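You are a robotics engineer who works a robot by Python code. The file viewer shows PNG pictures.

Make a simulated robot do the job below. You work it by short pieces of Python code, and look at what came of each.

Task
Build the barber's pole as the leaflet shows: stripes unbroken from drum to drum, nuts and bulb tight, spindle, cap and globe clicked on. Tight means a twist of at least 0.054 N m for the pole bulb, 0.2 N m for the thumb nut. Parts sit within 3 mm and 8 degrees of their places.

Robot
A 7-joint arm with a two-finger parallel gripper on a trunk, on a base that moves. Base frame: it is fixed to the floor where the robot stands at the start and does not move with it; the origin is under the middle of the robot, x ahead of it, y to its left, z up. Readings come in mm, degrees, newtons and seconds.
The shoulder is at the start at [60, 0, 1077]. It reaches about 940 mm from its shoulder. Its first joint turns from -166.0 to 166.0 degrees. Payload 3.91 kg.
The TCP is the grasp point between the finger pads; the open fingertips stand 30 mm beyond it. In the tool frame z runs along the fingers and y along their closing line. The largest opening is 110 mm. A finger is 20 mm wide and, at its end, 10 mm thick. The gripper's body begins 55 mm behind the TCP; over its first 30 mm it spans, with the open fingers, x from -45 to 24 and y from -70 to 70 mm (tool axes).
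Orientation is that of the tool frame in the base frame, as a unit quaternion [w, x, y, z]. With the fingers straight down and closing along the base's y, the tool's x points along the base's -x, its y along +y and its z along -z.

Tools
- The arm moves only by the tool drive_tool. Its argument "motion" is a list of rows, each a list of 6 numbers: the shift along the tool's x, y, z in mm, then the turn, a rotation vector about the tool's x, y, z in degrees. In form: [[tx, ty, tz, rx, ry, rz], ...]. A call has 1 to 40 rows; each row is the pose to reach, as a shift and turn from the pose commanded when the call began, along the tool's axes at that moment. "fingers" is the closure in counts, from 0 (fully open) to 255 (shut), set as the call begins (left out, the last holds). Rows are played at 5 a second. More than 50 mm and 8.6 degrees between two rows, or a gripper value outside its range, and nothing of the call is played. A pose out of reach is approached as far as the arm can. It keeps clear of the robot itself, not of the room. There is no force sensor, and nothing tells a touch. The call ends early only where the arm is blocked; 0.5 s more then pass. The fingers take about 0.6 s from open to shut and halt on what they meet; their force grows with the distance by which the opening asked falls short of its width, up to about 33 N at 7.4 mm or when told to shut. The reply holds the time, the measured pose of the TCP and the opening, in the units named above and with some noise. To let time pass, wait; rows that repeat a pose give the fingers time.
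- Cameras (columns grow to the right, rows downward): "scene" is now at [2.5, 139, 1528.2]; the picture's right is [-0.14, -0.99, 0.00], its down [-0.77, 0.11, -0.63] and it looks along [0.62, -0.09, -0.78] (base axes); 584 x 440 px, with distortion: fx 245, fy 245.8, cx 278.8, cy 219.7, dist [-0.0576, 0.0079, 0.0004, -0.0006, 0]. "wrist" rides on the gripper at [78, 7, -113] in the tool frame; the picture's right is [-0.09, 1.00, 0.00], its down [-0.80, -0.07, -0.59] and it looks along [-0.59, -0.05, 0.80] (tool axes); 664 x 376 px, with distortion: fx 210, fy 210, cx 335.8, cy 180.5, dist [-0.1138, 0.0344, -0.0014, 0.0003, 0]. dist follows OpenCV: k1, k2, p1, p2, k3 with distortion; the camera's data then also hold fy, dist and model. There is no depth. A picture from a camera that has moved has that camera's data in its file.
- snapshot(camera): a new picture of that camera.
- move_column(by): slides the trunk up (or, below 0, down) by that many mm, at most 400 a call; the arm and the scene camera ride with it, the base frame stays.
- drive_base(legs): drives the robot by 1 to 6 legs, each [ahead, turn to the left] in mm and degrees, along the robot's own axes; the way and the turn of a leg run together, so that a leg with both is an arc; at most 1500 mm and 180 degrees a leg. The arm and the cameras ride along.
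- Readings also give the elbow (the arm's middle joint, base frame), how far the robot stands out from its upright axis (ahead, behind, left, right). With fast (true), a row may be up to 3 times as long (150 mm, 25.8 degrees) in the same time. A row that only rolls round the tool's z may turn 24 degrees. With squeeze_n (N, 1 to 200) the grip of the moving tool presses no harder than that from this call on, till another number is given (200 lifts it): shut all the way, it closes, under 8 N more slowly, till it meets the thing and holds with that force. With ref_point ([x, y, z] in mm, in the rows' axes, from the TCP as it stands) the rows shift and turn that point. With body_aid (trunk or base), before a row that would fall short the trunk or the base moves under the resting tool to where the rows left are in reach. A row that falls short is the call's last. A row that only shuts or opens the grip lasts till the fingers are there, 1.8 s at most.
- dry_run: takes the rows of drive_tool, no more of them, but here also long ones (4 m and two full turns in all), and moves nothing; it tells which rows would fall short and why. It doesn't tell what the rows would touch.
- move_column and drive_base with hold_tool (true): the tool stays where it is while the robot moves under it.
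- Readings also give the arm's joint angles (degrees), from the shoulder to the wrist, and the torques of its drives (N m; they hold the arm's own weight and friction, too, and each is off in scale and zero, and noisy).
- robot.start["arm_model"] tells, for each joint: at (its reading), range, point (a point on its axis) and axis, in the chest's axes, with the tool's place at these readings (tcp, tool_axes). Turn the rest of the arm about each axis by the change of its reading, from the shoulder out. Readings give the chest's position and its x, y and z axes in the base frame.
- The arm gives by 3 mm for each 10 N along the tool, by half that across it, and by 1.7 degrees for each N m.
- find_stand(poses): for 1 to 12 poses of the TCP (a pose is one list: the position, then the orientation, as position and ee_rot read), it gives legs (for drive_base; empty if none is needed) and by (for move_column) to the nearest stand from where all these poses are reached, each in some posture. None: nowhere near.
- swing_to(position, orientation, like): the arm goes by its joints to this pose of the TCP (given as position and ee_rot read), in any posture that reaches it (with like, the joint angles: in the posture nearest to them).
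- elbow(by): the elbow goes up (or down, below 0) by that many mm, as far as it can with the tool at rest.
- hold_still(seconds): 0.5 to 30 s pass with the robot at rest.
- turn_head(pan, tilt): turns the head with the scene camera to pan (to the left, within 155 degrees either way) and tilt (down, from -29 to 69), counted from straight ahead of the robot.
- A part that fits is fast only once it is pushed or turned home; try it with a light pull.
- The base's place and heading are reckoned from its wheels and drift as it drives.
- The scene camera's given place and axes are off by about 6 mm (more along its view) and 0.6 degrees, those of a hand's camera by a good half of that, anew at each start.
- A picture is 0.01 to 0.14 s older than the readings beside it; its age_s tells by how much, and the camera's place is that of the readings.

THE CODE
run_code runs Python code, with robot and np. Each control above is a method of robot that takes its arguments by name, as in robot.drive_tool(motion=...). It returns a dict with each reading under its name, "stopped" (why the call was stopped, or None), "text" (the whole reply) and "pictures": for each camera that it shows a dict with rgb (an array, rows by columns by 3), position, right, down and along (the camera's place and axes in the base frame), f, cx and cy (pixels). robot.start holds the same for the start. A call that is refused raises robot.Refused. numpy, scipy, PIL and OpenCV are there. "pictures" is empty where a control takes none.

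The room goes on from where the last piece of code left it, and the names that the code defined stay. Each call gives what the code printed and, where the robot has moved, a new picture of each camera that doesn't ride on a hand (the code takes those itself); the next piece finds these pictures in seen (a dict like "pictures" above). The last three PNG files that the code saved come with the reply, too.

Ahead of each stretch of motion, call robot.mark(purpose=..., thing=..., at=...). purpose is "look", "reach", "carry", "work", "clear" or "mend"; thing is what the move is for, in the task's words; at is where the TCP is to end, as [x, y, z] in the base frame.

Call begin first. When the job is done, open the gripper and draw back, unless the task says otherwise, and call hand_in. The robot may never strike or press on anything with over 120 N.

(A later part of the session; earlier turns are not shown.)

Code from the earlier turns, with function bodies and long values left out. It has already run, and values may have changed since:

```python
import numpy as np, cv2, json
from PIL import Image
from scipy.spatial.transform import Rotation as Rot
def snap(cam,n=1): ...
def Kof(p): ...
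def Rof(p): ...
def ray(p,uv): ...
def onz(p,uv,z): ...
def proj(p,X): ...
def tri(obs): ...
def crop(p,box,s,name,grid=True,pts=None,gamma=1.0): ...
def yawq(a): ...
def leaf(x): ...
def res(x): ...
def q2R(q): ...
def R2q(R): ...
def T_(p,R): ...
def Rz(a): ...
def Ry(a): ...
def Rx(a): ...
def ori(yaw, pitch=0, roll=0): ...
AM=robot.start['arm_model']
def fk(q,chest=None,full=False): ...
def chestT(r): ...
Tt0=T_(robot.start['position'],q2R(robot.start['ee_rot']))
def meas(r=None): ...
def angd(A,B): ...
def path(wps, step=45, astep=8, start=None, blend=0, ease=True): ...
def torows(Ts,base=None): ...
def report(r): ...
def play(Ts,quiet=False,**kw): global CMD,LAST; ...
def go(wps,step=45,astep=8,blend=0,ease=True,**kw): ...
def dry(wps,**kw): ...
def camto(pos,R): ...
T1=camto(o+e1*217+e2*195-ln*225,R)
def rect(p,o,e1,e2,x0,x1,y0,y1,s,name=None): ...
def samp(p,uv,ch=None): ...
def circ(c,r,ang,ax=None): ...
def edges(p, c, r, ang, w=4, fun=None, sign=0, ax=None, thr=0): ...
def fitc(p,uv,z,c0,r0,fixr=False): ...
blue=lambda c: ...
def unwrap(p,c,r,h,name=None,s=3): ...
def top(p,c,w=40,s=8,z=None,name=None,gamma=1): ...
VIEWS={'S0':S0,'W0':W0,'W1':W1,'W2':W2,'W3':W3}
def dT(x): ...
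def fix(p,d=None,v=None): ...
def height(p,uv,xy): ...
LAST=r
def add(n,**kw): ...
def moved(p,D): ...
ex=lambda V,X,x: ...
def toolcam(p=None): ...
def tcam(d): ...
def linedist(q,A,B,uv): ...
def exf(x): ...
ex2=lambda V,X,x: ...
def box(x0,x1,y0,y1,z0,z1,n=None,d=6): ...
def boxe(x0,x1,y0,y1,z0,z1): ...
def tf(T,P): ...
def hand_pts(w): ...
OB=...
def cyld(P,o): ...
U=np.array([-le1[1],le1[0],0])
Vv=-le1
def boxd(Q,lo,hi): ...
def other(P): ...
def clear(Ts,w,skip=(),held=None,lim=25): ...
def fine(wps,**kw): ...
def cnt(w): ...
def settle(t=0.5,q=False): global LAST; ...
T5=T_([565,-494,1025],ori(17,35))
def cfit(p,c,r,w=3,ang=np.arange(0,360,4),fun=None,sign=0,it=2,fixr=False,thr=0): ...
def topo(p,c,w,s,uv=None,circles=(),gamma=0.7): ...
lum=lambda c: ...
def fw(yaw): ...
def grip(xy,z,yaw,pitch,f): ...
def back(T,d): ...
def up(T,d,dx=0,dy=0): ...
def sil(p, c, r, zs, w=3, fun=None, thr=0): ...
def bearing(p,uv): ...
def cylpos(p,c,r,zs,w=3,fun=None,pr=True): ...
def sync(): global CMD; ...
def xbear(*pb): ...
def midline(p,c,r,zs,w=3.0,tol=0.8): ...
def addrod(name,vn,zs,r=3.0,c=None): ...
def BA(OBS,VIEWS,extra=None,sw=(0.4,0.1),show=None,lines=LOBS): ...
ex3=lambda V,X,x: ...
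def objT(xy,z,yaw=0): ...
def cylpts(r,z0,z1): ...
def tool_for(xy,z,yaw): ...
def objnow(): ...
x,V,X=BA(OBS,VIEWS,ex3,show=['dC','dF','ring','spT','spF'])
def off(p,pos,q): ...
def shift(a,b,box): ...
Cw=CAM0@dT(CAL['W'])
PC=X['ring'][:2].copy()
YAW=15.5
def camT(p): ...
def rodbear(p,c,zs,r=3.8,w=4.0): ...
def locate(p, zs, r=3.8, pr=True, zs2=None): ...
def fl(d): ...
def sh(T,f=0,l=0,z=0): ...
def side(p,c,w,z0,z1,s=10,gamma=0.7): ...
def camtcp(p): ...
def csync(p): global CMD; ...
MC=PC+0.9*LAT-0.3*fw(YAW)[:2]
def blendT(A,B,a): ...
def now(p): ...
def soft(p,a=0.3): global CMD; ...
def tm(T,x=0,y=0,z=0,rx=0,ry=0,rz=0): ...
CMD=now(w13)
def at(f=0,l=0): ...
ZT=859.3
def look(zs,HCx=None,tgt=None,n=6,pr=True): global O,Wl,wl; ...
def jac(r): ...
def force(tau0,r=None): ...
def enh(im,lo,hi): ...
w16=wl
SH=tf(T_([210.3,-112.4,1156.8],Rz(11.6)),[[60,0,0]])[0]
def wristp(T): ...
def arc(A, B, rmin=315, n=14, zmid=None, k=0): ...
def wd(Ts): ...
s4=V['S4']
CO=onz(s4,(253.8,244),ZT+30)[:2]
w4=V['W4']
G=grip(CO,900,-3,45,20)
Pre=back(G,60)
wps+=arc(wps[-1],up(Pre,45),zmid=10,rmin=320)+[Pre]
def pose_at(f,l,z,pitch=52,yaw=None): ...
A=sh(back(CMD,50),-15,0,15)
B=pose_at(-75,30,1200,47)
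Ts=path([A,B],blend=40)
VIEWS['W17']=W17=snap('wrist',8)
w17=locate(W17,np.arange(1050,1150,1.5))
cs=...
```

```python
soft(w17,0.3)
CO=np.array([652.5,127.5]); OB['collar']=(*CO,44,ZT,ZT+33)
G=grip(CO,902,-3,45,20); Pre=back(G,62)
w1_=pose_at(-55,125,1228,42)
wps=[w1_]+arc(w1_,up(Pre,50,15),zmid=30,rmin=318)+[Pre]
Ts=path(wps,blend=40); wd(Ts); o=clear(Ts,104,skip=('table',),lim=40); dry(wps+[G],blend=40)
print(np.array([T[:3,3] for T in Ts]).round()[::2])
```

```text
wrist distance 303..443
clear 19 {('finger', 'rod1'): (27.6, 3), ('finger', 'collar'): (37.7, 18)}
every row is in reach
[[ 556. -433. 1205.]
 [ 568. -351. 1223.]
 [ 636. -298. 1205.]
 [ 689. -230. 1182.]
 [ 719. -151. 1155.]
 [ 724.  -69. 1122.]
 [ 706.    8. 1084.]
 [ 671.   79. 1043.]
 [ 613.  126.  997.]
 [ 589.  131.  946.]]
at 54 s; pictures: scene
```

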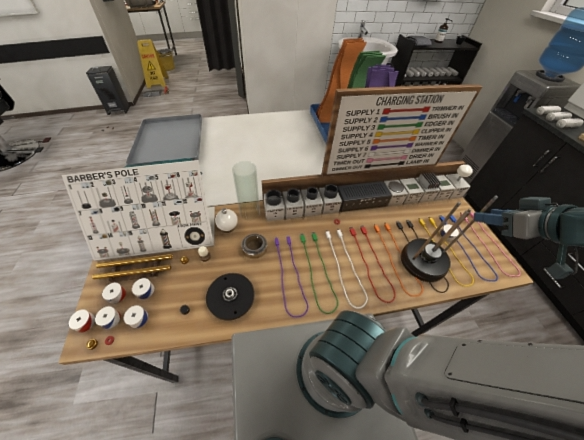

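```python
play(Ts+[Ts[-1]],fingers=cnt(104),quiet=True); settle()
VIEWS['W18']=W18=snap('wrist',8); w18=fix(W18)
crop(W18,(0,0,664,376),2.2,'a.png')
Image.fromarray(side(w18,CO,55,835,920,13)).save('b.png')
cylpos(w18,CO,43,np.arange(866,882,1.),w=6);
```

```text
t 58.8 pos [587.7 130.  945.9] err [-1.05 -0.84  0.06] aerr [-0.12 -0.17 -0.02] grip 103.6 stopped None
  q [-164.2, -69.2, -114.9, 143.1, 55.6, -95.3, -34.1] tau [-0.25, 16.76, 7.6, -0.7, -0.49, -0.73, 0.12] chest [211.9, -113.4, 1157.8] elbow [631.7, -96.2, 1278.1]
cyl by size [662.47 128.17] | at given range [652.59 128.82] r there 40.99 spread 3.6429487562708713 0.9646096504700016
at 59 s; pictures: scene, a.png, b.png
```

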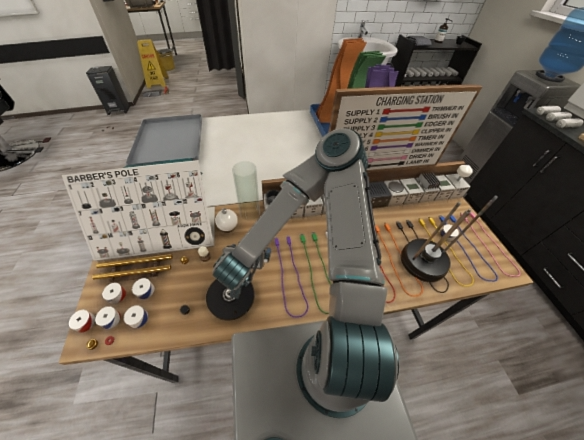

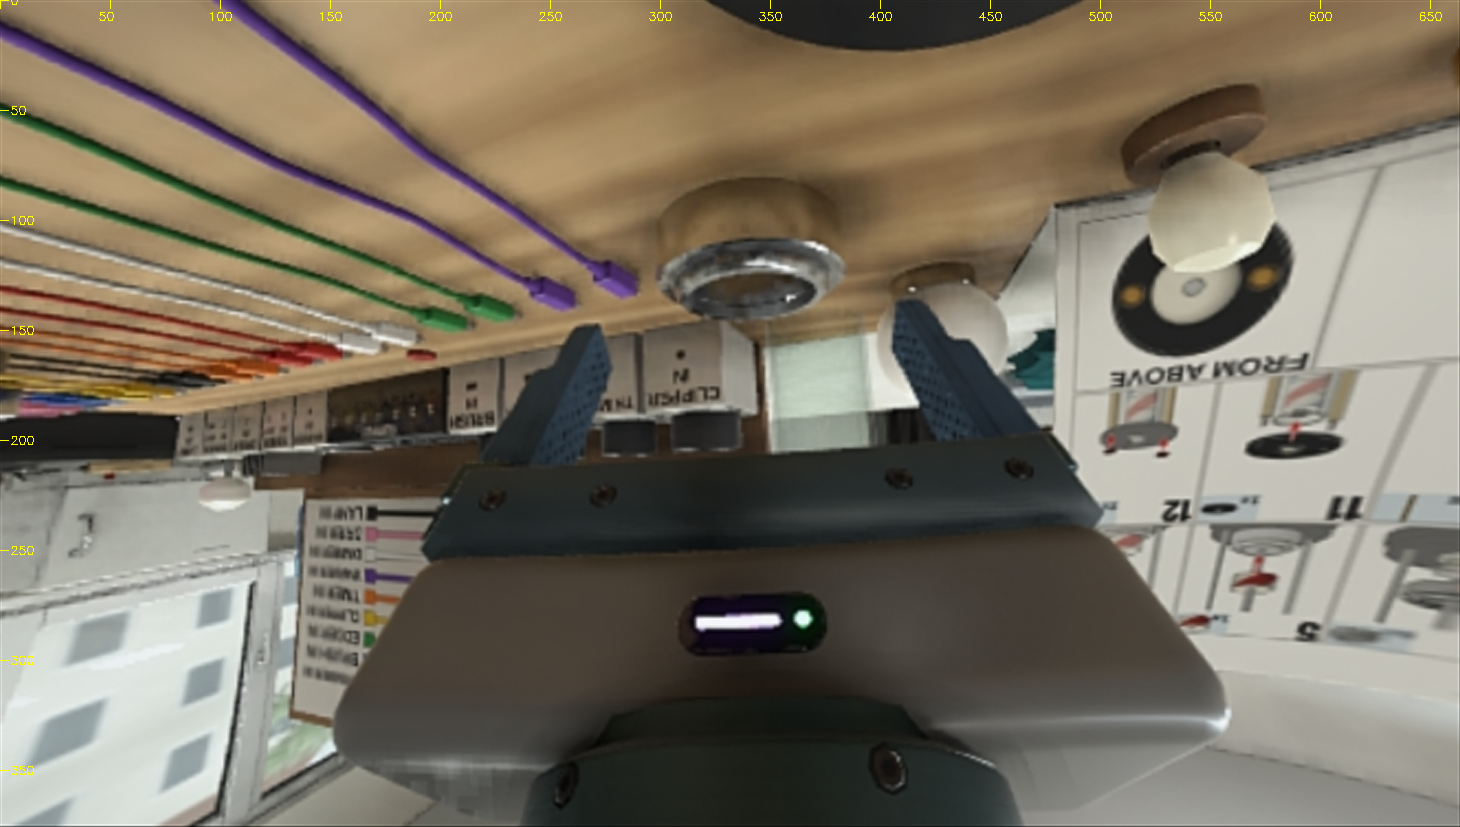

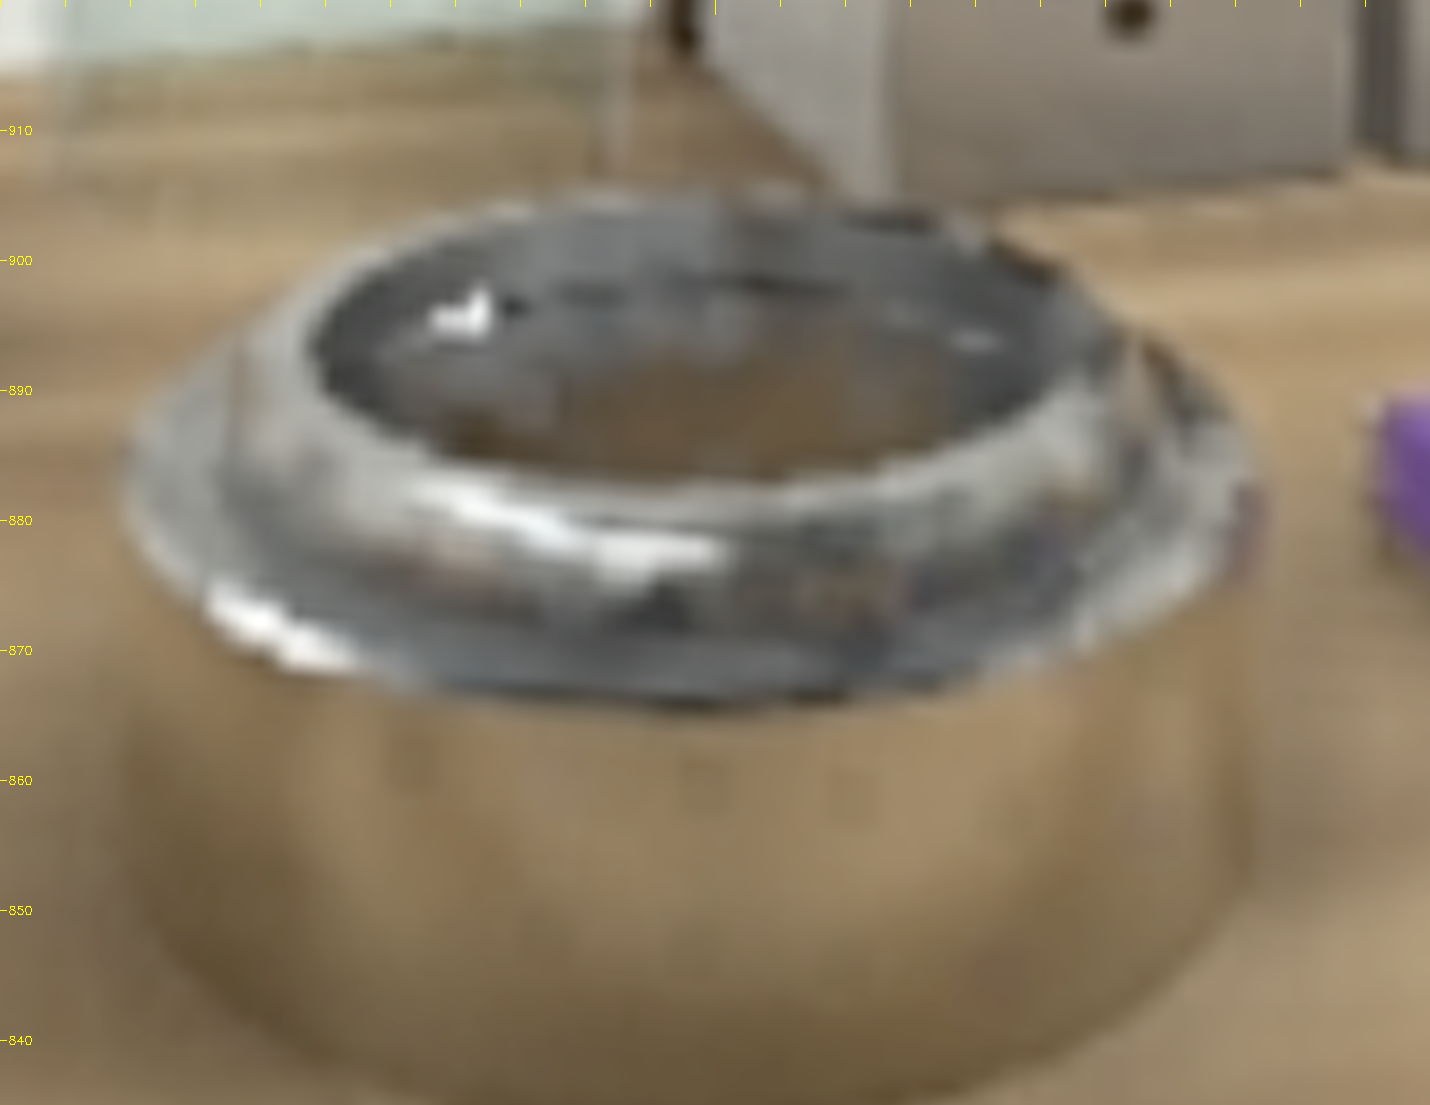

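```python
crop(W18,(290,70,395,155),14,'a.png',gamma=0.8)
a=top(V['W4'],[*CO,895.5],55,7); b=top(w18,[*CO,895.5],55,7)
Image.fromarray(np.hstack([a,b])).save('b.png')
LIM=np.array(AM['range'])
def jacq(q,C):
    T=np.eye(4); ax=[];pt=[]
    for i in range(7):
        a=np.array(AM['axis'][i]);a=a/np.linalg.norm(a);p=np.array(AM['point'][i])
        ax.append(T[:3,:3]@a); pt.append(T[:3,:3]@p+T[:3,3])
        R=Rot.from_rotvec(a*np.radians(q[i]-AM['at'][i])).as_matrix(); T=T@T_(p-R@p,R)
    T=C@T@T_(AM['tcp'],np.array(AM['tool_axes']).T); ax=np.array(ax)@C[:3,:3].T; pt=tf(C,pt)
    return T,np.vstack([np.cross(ax,(T[:3,3]-pt)/1000).T,ax.T]),pt
CH=T_([210.3,-112.4,1156.8],Rz(11.6))
def sim(Ts,q0,sub=4,W=np.ones(7)):
    q=np.array(q0,float); out=[]; A=jacq(q,CH)[0]
    for B in Ts:
        for k in range(1,sub+1):
            Tg_=blendT(A,B,k/sub)
            for it in range(2):
                T,J,pt=jacq(q,CH); e=np.r_[(Tg_[:3,3]-T[:3,3])/1000,Rot.from_matrix(Tg_[:3,:3]@T[:3,:3].T).as_rotvec()]; w=W.copy()
                for _ in range(3):
                    Jw=J*w; dq=np.degrees(w*(Jw.T@np.linalg.solve(Jw@Jw.T+1e-5*np.eye(6),e))); bad=((q+dq<LIM[:,0])|(q+dq>LIM[:,1]))&(w>0)
                    if not bad.any(): break
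                    w[bad]=0
                q=q+dq
        A=B; out.append(np.r_[q,pt[3],np.linalg.norm(e[:3])*1000])
    return np.array(out)
print(sim(Ts,[-39.1,-31.6,-103.6,115.2,20.9,44.3,-88.2]).round())
```

```text
[[ -35.  -28. -100.  118.   23.   44.  -88.  169. -262. 1488.    0.]
 [ -25.  -22.  -88.  123.   27.   45.  -88.  176. -216. 1509.    1.]
 [ -16.  -19.  -76.  127.   29.   43.  -84.  185. -186. 1519.    0.]
 [ -21.  -16.  -75.  128.   34.   37.  -83.  207. -184. 1524.    0.]
 [ -29.  -13.  -77.  130.   39.   31.  -82.  232. -179. 1529.    0.]
 [ -37.  -10.  -79.  131.   45.   26.  -82.  256. -172. 1532.    0.]
 [ -49.   -8.  -85.  132.   53.   20.  -82.  277. -162. 1534.    0.]
 [ -65.   -8.  -93.  134.   57.   13.  -81.  293. -162. 1533.    0.]
 [ -81.  -10. -100.  135.   59.    3.  -77.  309. -173. 1530.    0.]
 [ -93.  -14. -103.  137.   62.   -8.  -75.  331. -187. 1524.    0.]
 [-104.  -19. -104.  138.   63.  -19.  -71.  360. -205. 1513.    0.]
 [-115.  -24. -106.  139.   63.  -31.  -66.  397. -213. 1499.    0.]
 [-125.  -29. -108.  140.   63.  -41.  -60.  436. -207. 1483.    0.]
 [-136.  -34. -111.  141.   63.  -51.  -54.  476. -189. 1465.    0.]
 [-146.  -39. -113.  141.   64.  -60.  -48.  513. -161. 1445.    0.]
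 [-156.  -43. -116.  141.   64.  -68.  -42.  542. -126. 1423.    0.]
 [-162.  -51. -116.  143.   64.  -78.  -36.  576.  -99. 1384.    1.]
 [-164.  -65. -115.  143.   58.  -92.  -34.  621.  -93. 1304.    0.]
 [-164.  -69. -115.  143.   55.  -95.  -34.  632.  -94. 1277.    0.]]
at 59 s; pictures: a.png, b.png
```

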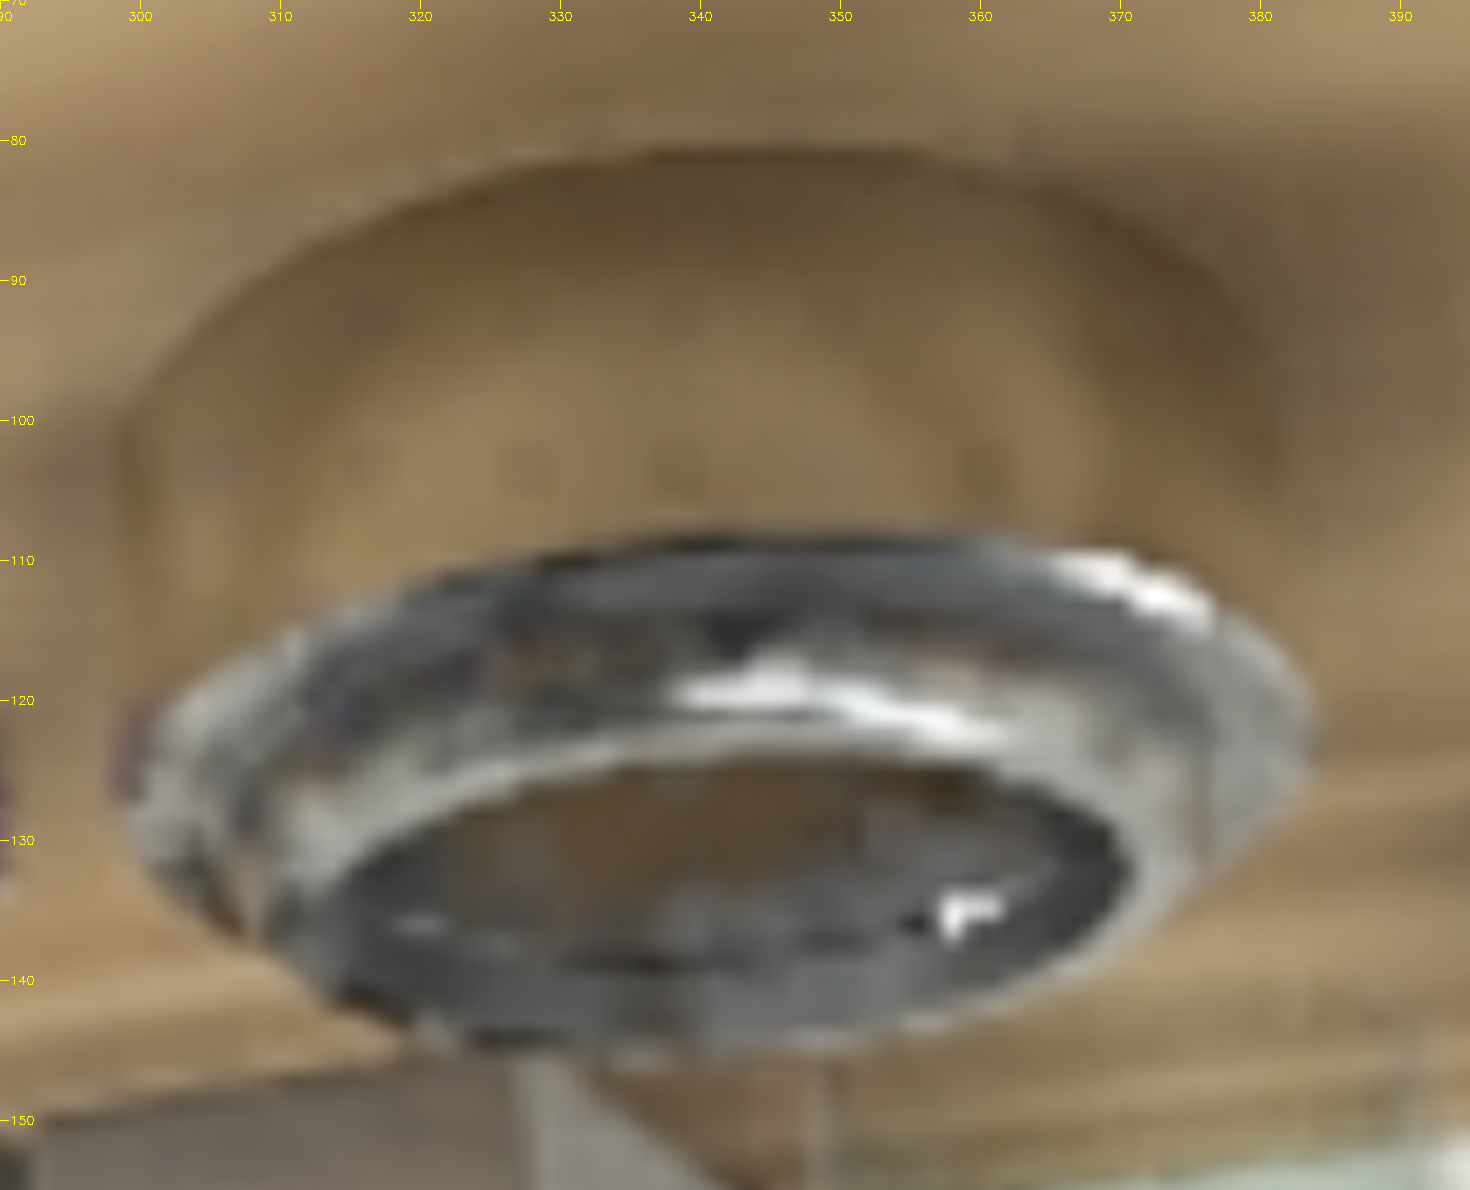

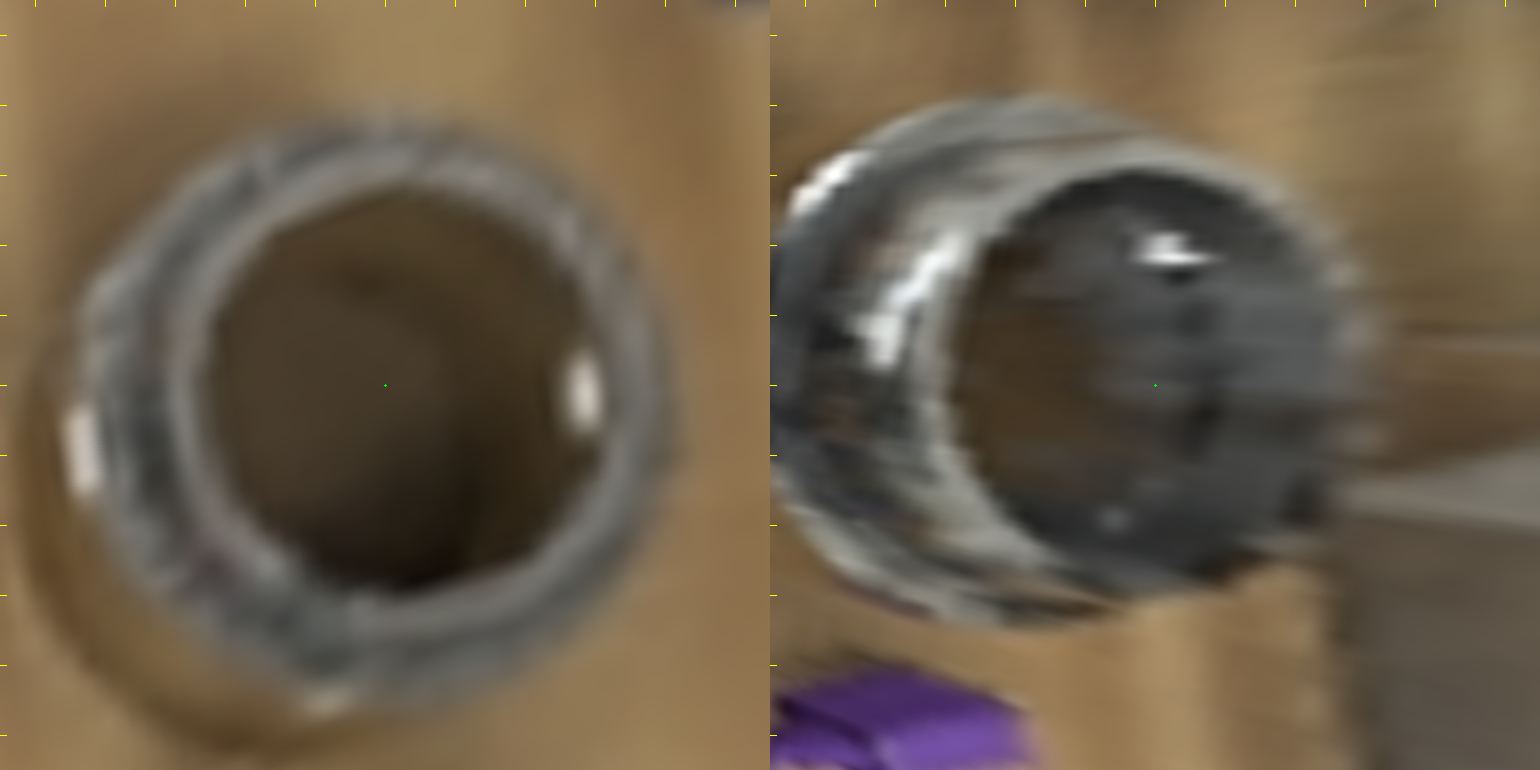

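```python
soft(w18,0.4)
CO=np.array([655.0,128.5]); G=grip(CO,917,-3,45,14.5)
Ts=path([G],step=20); print(sim(Ts,LAST['joint angles'])[-1].round()); clear(Ts,82,skip=('table','collar'),lim=25)
robot.mark(purpose='reach',thing='collar',at=G[:3,3].tolist())
play(Ts,fingers=cnt(82),quiet=True); settle()
VIEWS['W19']=W19=snap('wrist',8); w19=fix(W19); T=camtcp(w19); print(T[:3,3]-CMD[:3,3])
crop(W19,(255,85,425,185),9,'a.png',gamma=0.8)
Image.fromarray(side(w19,CO,60,830,920,12)).save('b.png')
```

```text
[-162.  -70. -121.  137.   49.  -87.  -39.  634. -111. 1270.    0.]
clear 5 {}
t 60.5 pos [641.  128.4 917.9] err [ 0.48 -0.86  0.9 ] aerr [-0.18 -0.17 -0.17] grip 81.6 stopped None
  q [-160.9, -71.1, -119.7, 136.4, 48.9, -88.9, -40.0] tau [-0.22, 17.78, 8.11, -0.73, -0.54, -0.71, 0.14] chest [210.3, -112.4, 1156.2] elbow [636.0, -116.3, 1263.5]
[ 0.77  0.17 -0.31]
at 61 s; pictures: scene, a.png, b.png
```

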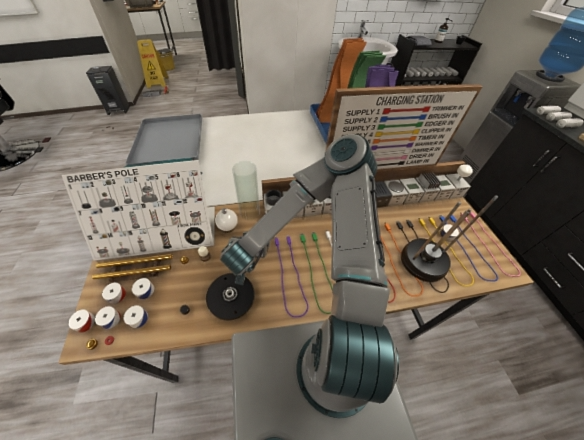

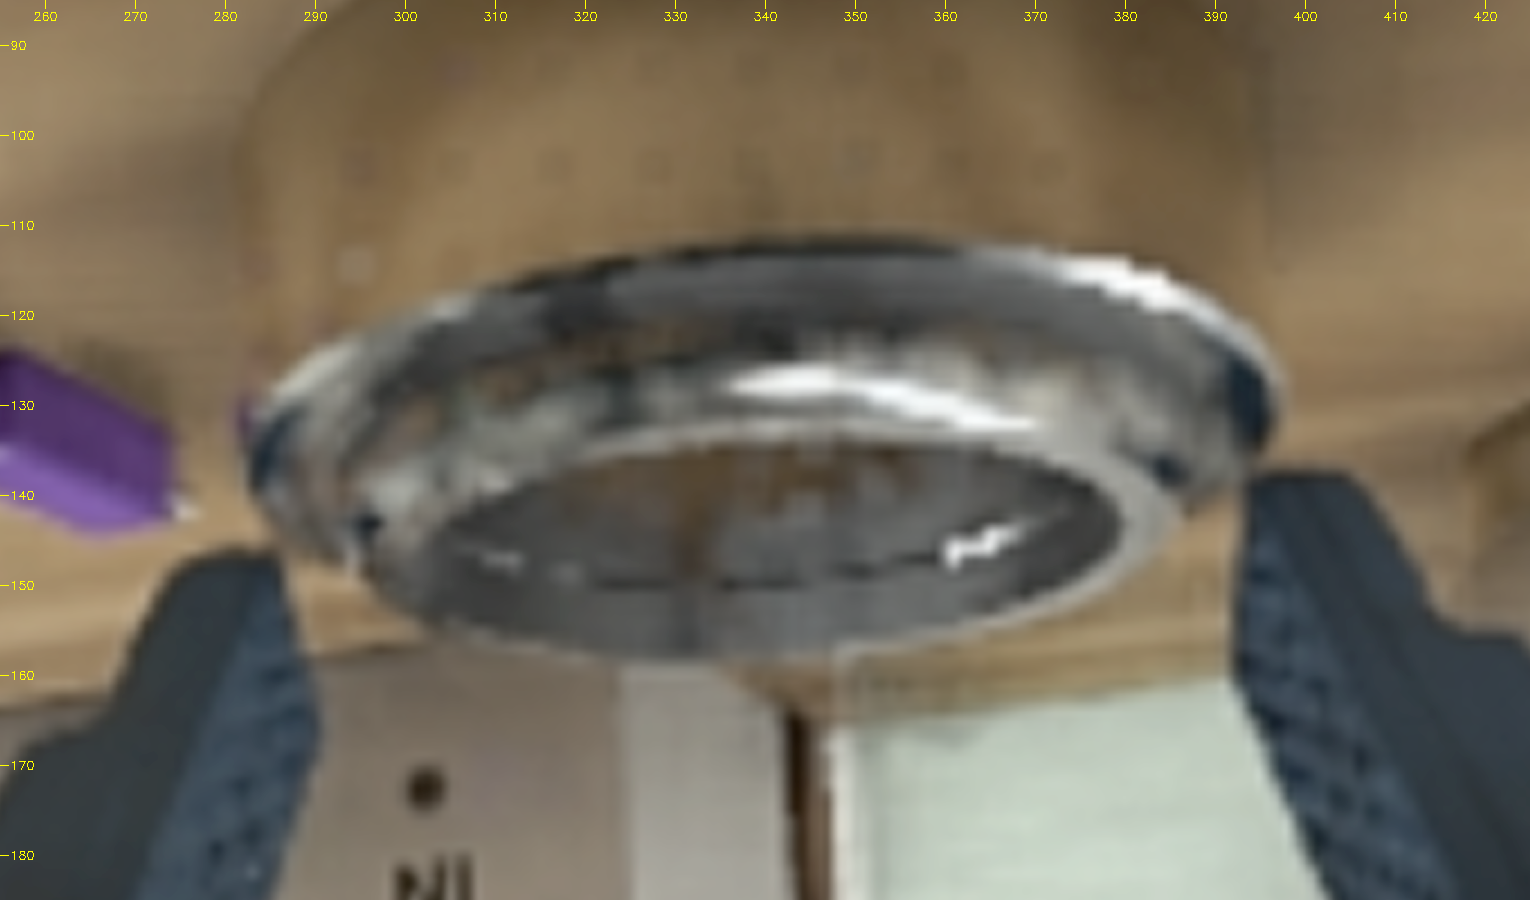

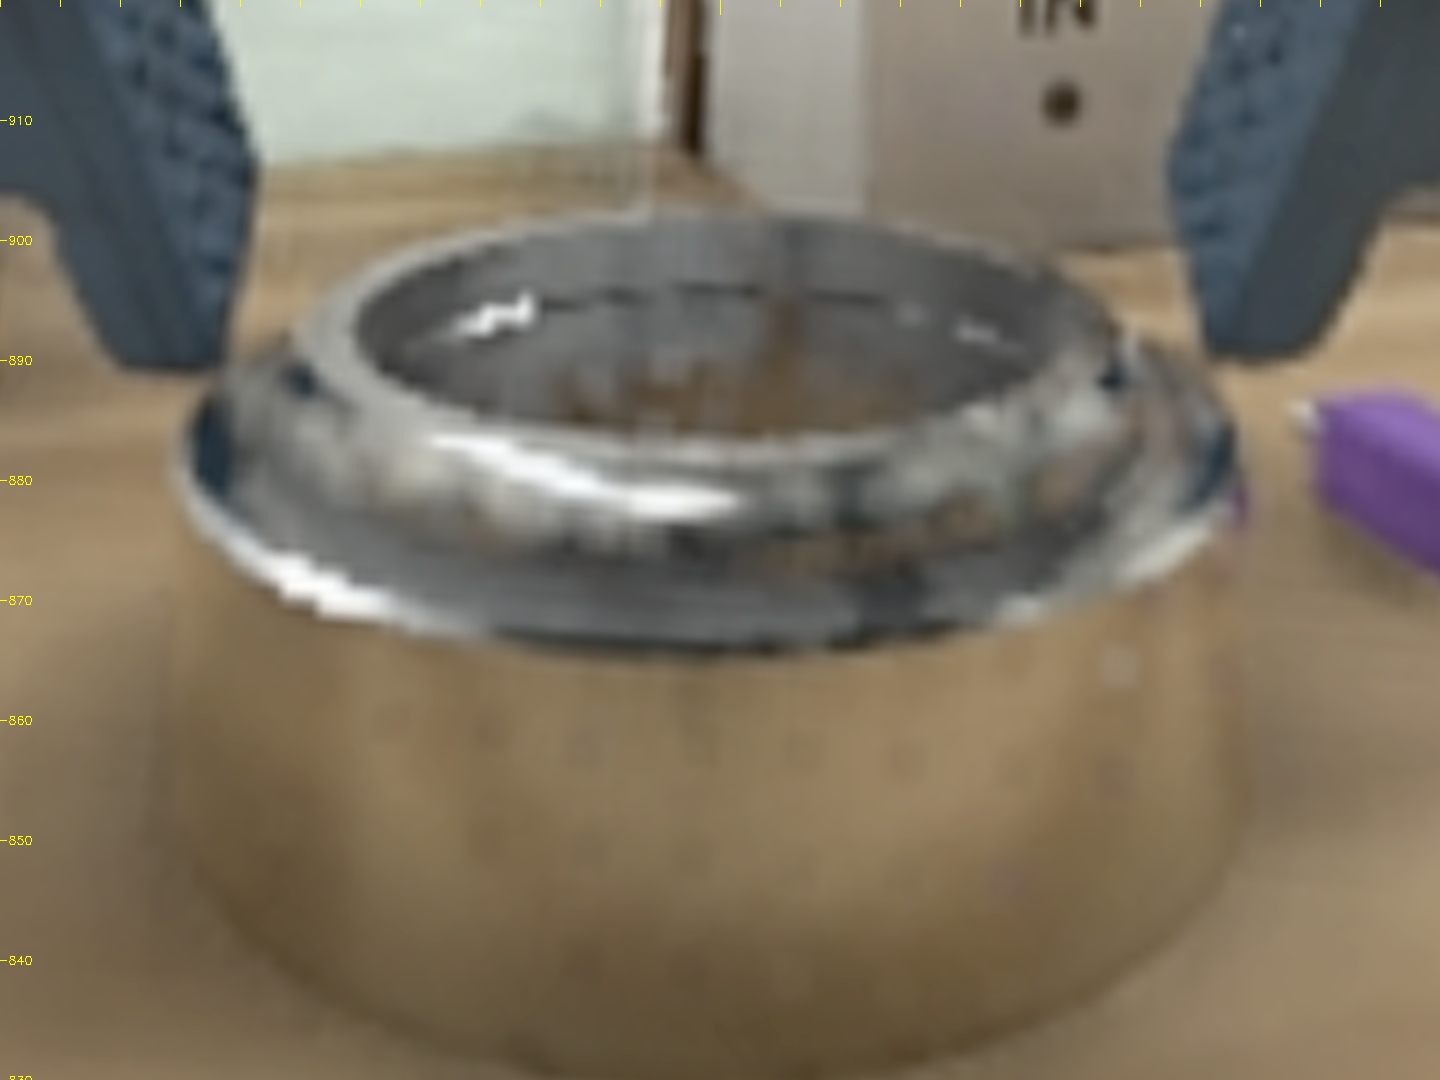

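```python
def wsh(T,yaw,f=0,l=0,z=0):
    T=T.copy(); T[:3,3]+=f*fw(yaw)+l*fw(yaw+90)+[0,0,z]; return T
tau0=LAST['joint torques']
play([wsh(CMD,-3,1.8,0.9,-2.7)],quiet=True); play([CMD],fingers=255,quiet=True); settle(); print(force(tau0))
W20=snap('wrist',8); w20=fix(W20); T=camtcp(w20); print(T[:3,3]-CMD[:3,3],w20['position'])
Image.fromarray(side(w20,CO+[2,1],60,825,920,12)).save('b.png')
```

```text
t 62.4 pos [641.5 128.8 916.1] err [-0.86 -1.26  1.8 ] aerr [ 0.03 -0.18 -0.09] grip 70.7 stopped None
  q [-161.0, -71.3, -119.9, 136.2, 48.5, -88.9, -39.8] tau [-0.31, 16.18, 7.07, -0.31, -0.3, -0.17, 0.13] chest [210.1, -112.5, 1156.3] elbow [637.9, -117.1, 1257.9]
[-0.04  0.44 -4.32]
[-0.05 -1.78  1.75] [504.5  139.37 940.38]
at 62 s; pictures: scene, b.png
```

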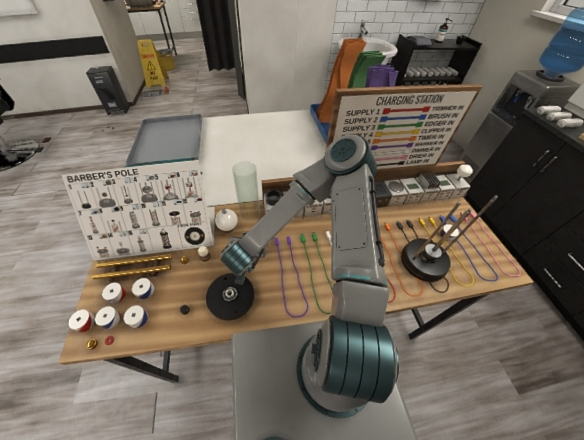

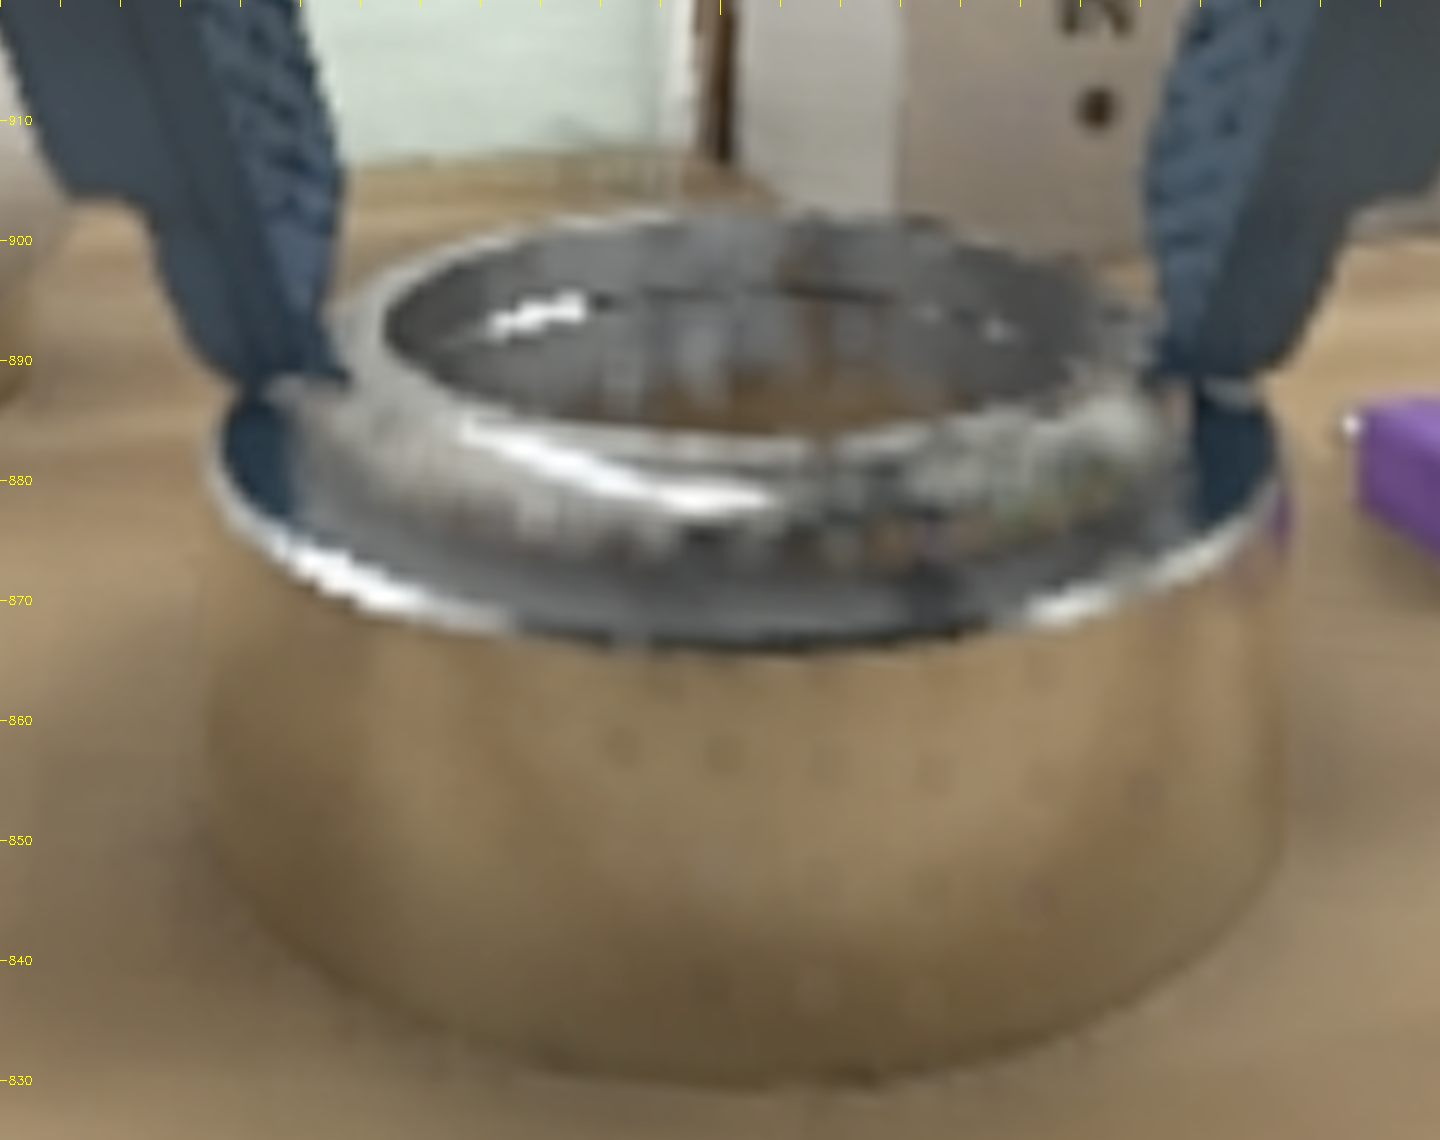

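```python
HC=np.linalg.inv(camT(w20))@objT((655.7,127.2),ZT,-3); HOLD=Cw@HC; OB.pop('collar')
robot.mark(purpose='carry',thing='collar',at=tool_for(PC,899.3,YAW)[:3,3].tolist())
go(up(CMD,70,-5),step=25,quiet=True); settle()
W21=snap('wrist',8); w21=fix(W21); O=camT(w21)@HC
pts=np.vstack([circ(O[:3,3]+[0,0,z],r,np.arange(0,360,10)) for z,r in((0,44.5),(28,44.5),(35,29.3))])
a=crop(W20,(270,60,410,170),6,None,gamma=0.8,pts=proj(w21,pts)); b=crop(W21,(270,60,410,170),6,None,gamma=0.8,pts=proj(w21,pts))
Image.fromarray(np.hstack([a,b])).save('a.png')
soft(w21,0.3)
A=tool_for(at(-25,110),1200,YAW); B=tool_for(at(-5,15),1200,YAW); H=tool_for(PC,1150,YAW)
wps=arc(CMD,A,zmid=30,rmin=318)+[B,H]
Ts=path(wps,blend=30); wd(Ts); held=tf(HOLD,cylpts(44.5,0,36)); clear(Ts,71,held=held,skip=('table',),lim=25); dry(wps,blend=30)
print(sim(Ts+path([tool_for(PC,899,YAW)],start=H),LAST['joint angles']).round()[::2])
```

```text
t 64.3 pos [636.8 131.3 986.7] err [-0.56  1.24  2.4 ] aerr [-0.03 -0.07 -0.24] grip 70.7 stopped None
  q [-157.2, -62.8, -109.9, 138.9, 59.1, -87.3, -43.8] tau [-0.24, 16.16, 8.11, -2.38, -0.74, -0.77, 0.12] chest [210.4, -112.4, 1156.2] elbow [614.5, -135.4, 1319.9]
wrist distance 327..499
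clear 19 {('held', 'station'): (24.0, 2), ('finger', 'rod1'): (11.8, 18), ('finger', 'rod2'): (12.3, 18), ('held', 'rod1'): (5.8, 17), ('held', 'rod2'): (9.5, 18)}
every row is in reach
[[-153.  -61. -109.  139.   59.  -84.  -47.  605. -157. 1330.    0.]
 [-135.  -55. -102.  139.   60.  -71.  -61.  553. -242. 1370.    0.]
 [-117.  -51.  -95.  137.   64.  -58.  -77.  482. -309. 1396.    0.]
 [ -98.  -48.  -88.  134.   72.  -46.  -96.  401. -354. 1410.    0.]
 [ -81.  -50.  -81.  131.   87.  -38. -121.  319. -384. 1407.    0.]
 [ -68.  -58.  -72.  128.  103.  -42. -149.  245. -418. 1367.    0.]
 [ -57.  -68.  -65.  125.  115.  -52. -169.  177. -436. 1315.    0.]
 [ -57.  -81.  -51.  125.  115.  -71. -171.  160. -457. 1237.   35.]
 [ -63.  -81.  -52.  118.  111.  -73. -171.  201. -468. 1237.   97.]
 [ -62.  -81.  -61.  122.  107.  -65. -171.  193. -467. 1232.  118.]
 [ -58.  -81.  -73.  127.  100.  -53. -171.  175. -464. 1224.  118.]
 [ -57.  -81.  -90.  130.   89.  -40. -171.  168. -464. 1213.  110.]
 [ -58.  -82. -102.  128.   81.  -30. -171.  172. -466. 1206.   97.]]
at 64 s; pictures: scene, a.png
```

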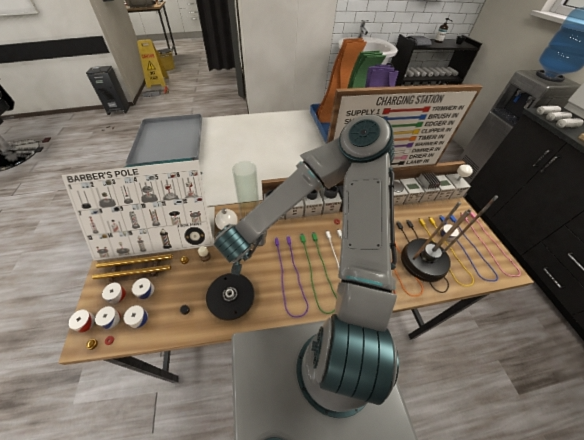

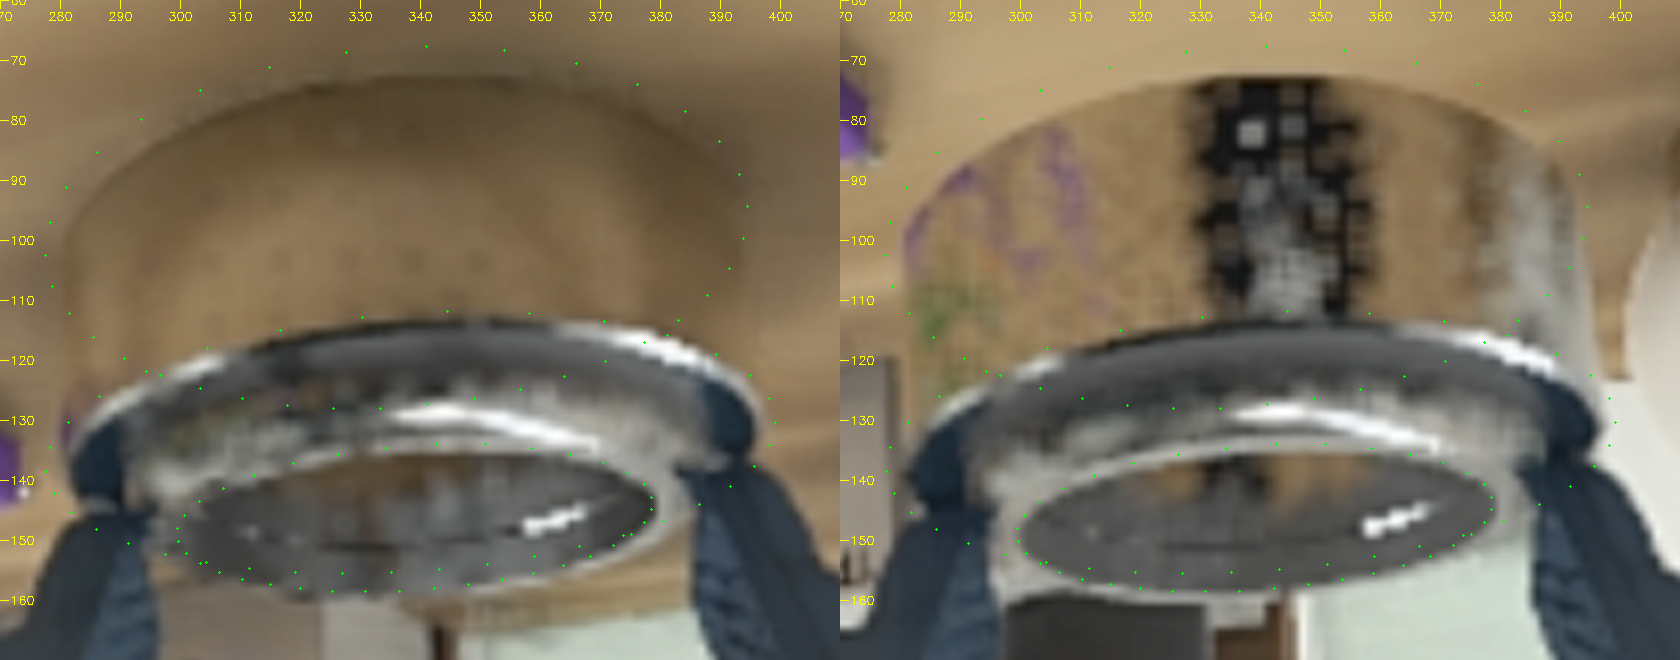

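```python
HC=np.linalg.inv(camT(w20))@objT((658.3,127.05),ZT,-3); HOLD=Cw@HC
AX=[np.array(a)/np.linalg.norm(a) for a in AM['axis']]; KK=[np.array([[0,-a[2],a[1]],[a[2],0,-a[0]],[-a[1],a[0],0]]) for a in AX]; PT=[np.array(p) for p in AM['point']]; TE=T_(AM['tcp'],np.array(AM['tool_axes']).T); AT=np.array(AM['at'])
def jacq(q,C):
    R=C[:3,:3].copy(); t=C[:3,3].copy(); ax=np.zeros((7,3)); pt=np.zeros((7,3)); th=np.radians(q-AT)
    for i in range(7):
        ax[i]=R@AX[i]; pt[i]=R@PT[i]+t; Ri=np.eye(3)+np.sin(th[i])*KK[i]+(1-np.cos(th[i]))*KK[i]@KK[i]
        t=t+R@(PT[i]-Ri@PT[i]); R=R@Ri
    T=T_(t,R)@TE
    return T,np.vstack([np.cross(ax,(T[:3,3]-pt)/1000).T,ax.T]),pt
def logR(R): return 0.5*np.array([R[2,1]-R[1,2],R[0,2]-R[2,0],R[1,0]-R[0,1]])
def sim(Ts,q0,sub=6,W=np.ones(7)):
    q=np.array(q0,float); out=[]; A=jacq(q,CH)[0]
    for B in Ts:
        for k in list(range(1,sub+1))+[sub]:
            Tg_=A+(B-A)*k/sub
            T,J,pt=jacq(q,CH); e=np.r_[(Tg_[:3,3]-T[:3,3])/1000,logR(Tg_[:3,:3]@T[:3,:3].T)]; w=W.copy()
            for _ in range(3):
                Jw=J*w; dq=np.degrees(w*(Jw.T@np.linalg.solve(Jw@Jw.T+1e-5*np.eye(6),e))); bad=((q+dq<LIM[:,0])|(q+dq>LIM[:,1]))&(w>0)
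                if not bad.any(): break
                w[bad]=0
            q=q+dq
        A=B; out.append(np.r_[q,pt[3],np.linalg.norm(e[:3])*1000])
    return np.array(out)
T40=T_([531.2,-26.7,1217.1],ori(11.6,10))
print(sim(path([T_([520,-450,1195],ori(15,27)),T5],blend=70,start=T40),[-28.3,-21.9,-17.6,134.3,-10,57.1,15.9])[-1].round(),'real [-51.0, -62.1, -106.4, 113.1, -40.5, 38.0, -48.1]')
print(sim(path([T1],start=Tt0+T_([209,-112,80],np.eye(3))*0) if False else [CH@np.linalg.inv(chestT(robot.start))@T for T in path([T1],start=Tt0)],robot.start['joint angles'])[-1].round(),'real [-47.3, 51.0, -4.2, 50.8, -27.7, 44.7, 48.2]')
print(sim(path([T_([545,-610,985],ori(15,47)),back(grip((600.1,-653.7),895,15,52,16),55)],blend=50,start=T5),[-51.0, -62.1, -106.4, 113.1, -40.5, 38.0, -48.1])[-1].round(),'real [-59.0, -81.6, -120.2, 73.6, -10.7, 49.5, -93.5]')
A=tool_for(at(-30,110),1200,YAW); B=tool_for(at(-5,10),1200,YAW); H=tool_for(PC,1150,YAW)
for zm in (60,100,140,180):
  for rm in (315,350):
    Ts=path(arc(CMD,A,zmid=zm,rmin=rm)+[B,H],blend=30); s=sim(Ts+path([tool_for(PC,899,YAW)],start=H),LAST['joint angles'])
    print(zm,rm,len(Ts),'top',s[len(Ts)-1,:7].round(),'low',s[-1,:10].round(),'maxj2',s[:,1].max().round(),'err',s[:,-1].max().round(1))
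```

```text
[ -50.  -65. -104.  113.  -45.   40.  -45.  138. -424. 1311.    0.] real [-51.0, -62.1, -106.4, 113.1, -40.5, 38.0, -48.1]
[ -47.   51.   -4.   52.  -29.   44.   49.  435.  170. 1369.    0.] real [-47.3, 51.0, -4.2, 50.8, -27.7, 44.7, 48.2]
[ -58.  -84. -116.   74.  -17.   50.  -89.  167. -467. 1182.    0.] real [-59.0, -81.6, -120.2, 73.6, -10.7, 49.5, -93.5]
60 315 20 top [ -61.  -82.  -61.  121.  107.  -66. -171.] low [ -58.  -78. -104.  129.   83.  -26. -171.  173. -463. 1229.] maxj2 -50.0 err 117.4
60 350 20 top [ -61.  -82.  -61.  122.  107.  -65. -171.] low [ -58.  -75. -108.  129.   82.  -22. -171.  184. -462. 1245.] maxj2 -49.0 err 119.3
100 315 20 top [ -61.  -82.  -61.  121.  107.  -65. -172.] low [ -58.  -78. -105.  129.   83.  -26. -172.  173. -463. 1228.] maxj2 -50.0 err 116.7
100 350 20 top [ -61.  -82.  -61.  122.  107.  -65. -171.] low [ -58.  -76. -108.  128.   83.  -22. -171.  184. -462. 1244.] maxj2 -50.0 err 118.1
140 315 21 top [ -62.  -83.  -60.  121.  106.  -67. -172.] low [ -58.  -78. -101.  129.   85.  -29. -172.  171. -462. 1228.] maxj2 -50.0 err 116.2
140 350 21 top [ -62.  -83.  -60.  121.  106.  -67. -171.] low [ -59.  -75. -105.  129.   85.  -24. -171.  178. -461. 1245.] maxj2 -50.0 err 117.0
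180 315 22 top [ -62.  -83.  -60.  121.  106.  -68. -172.] low [ -58.  -77. -106.  128.   83.  -24. -172.  176. -462. 1235.] maxj2 -50.0 err 115.0
180 350 22 top [ -62.  -83.  -60.  121.  106.  -67. -172.] low [ -57.  -85. -101.  128.   80.  -34. -172.  170. -468. 1187.] maxj2 -49.0 err 115.5
at 64 s; pictures: none, as the robot has not moved
```

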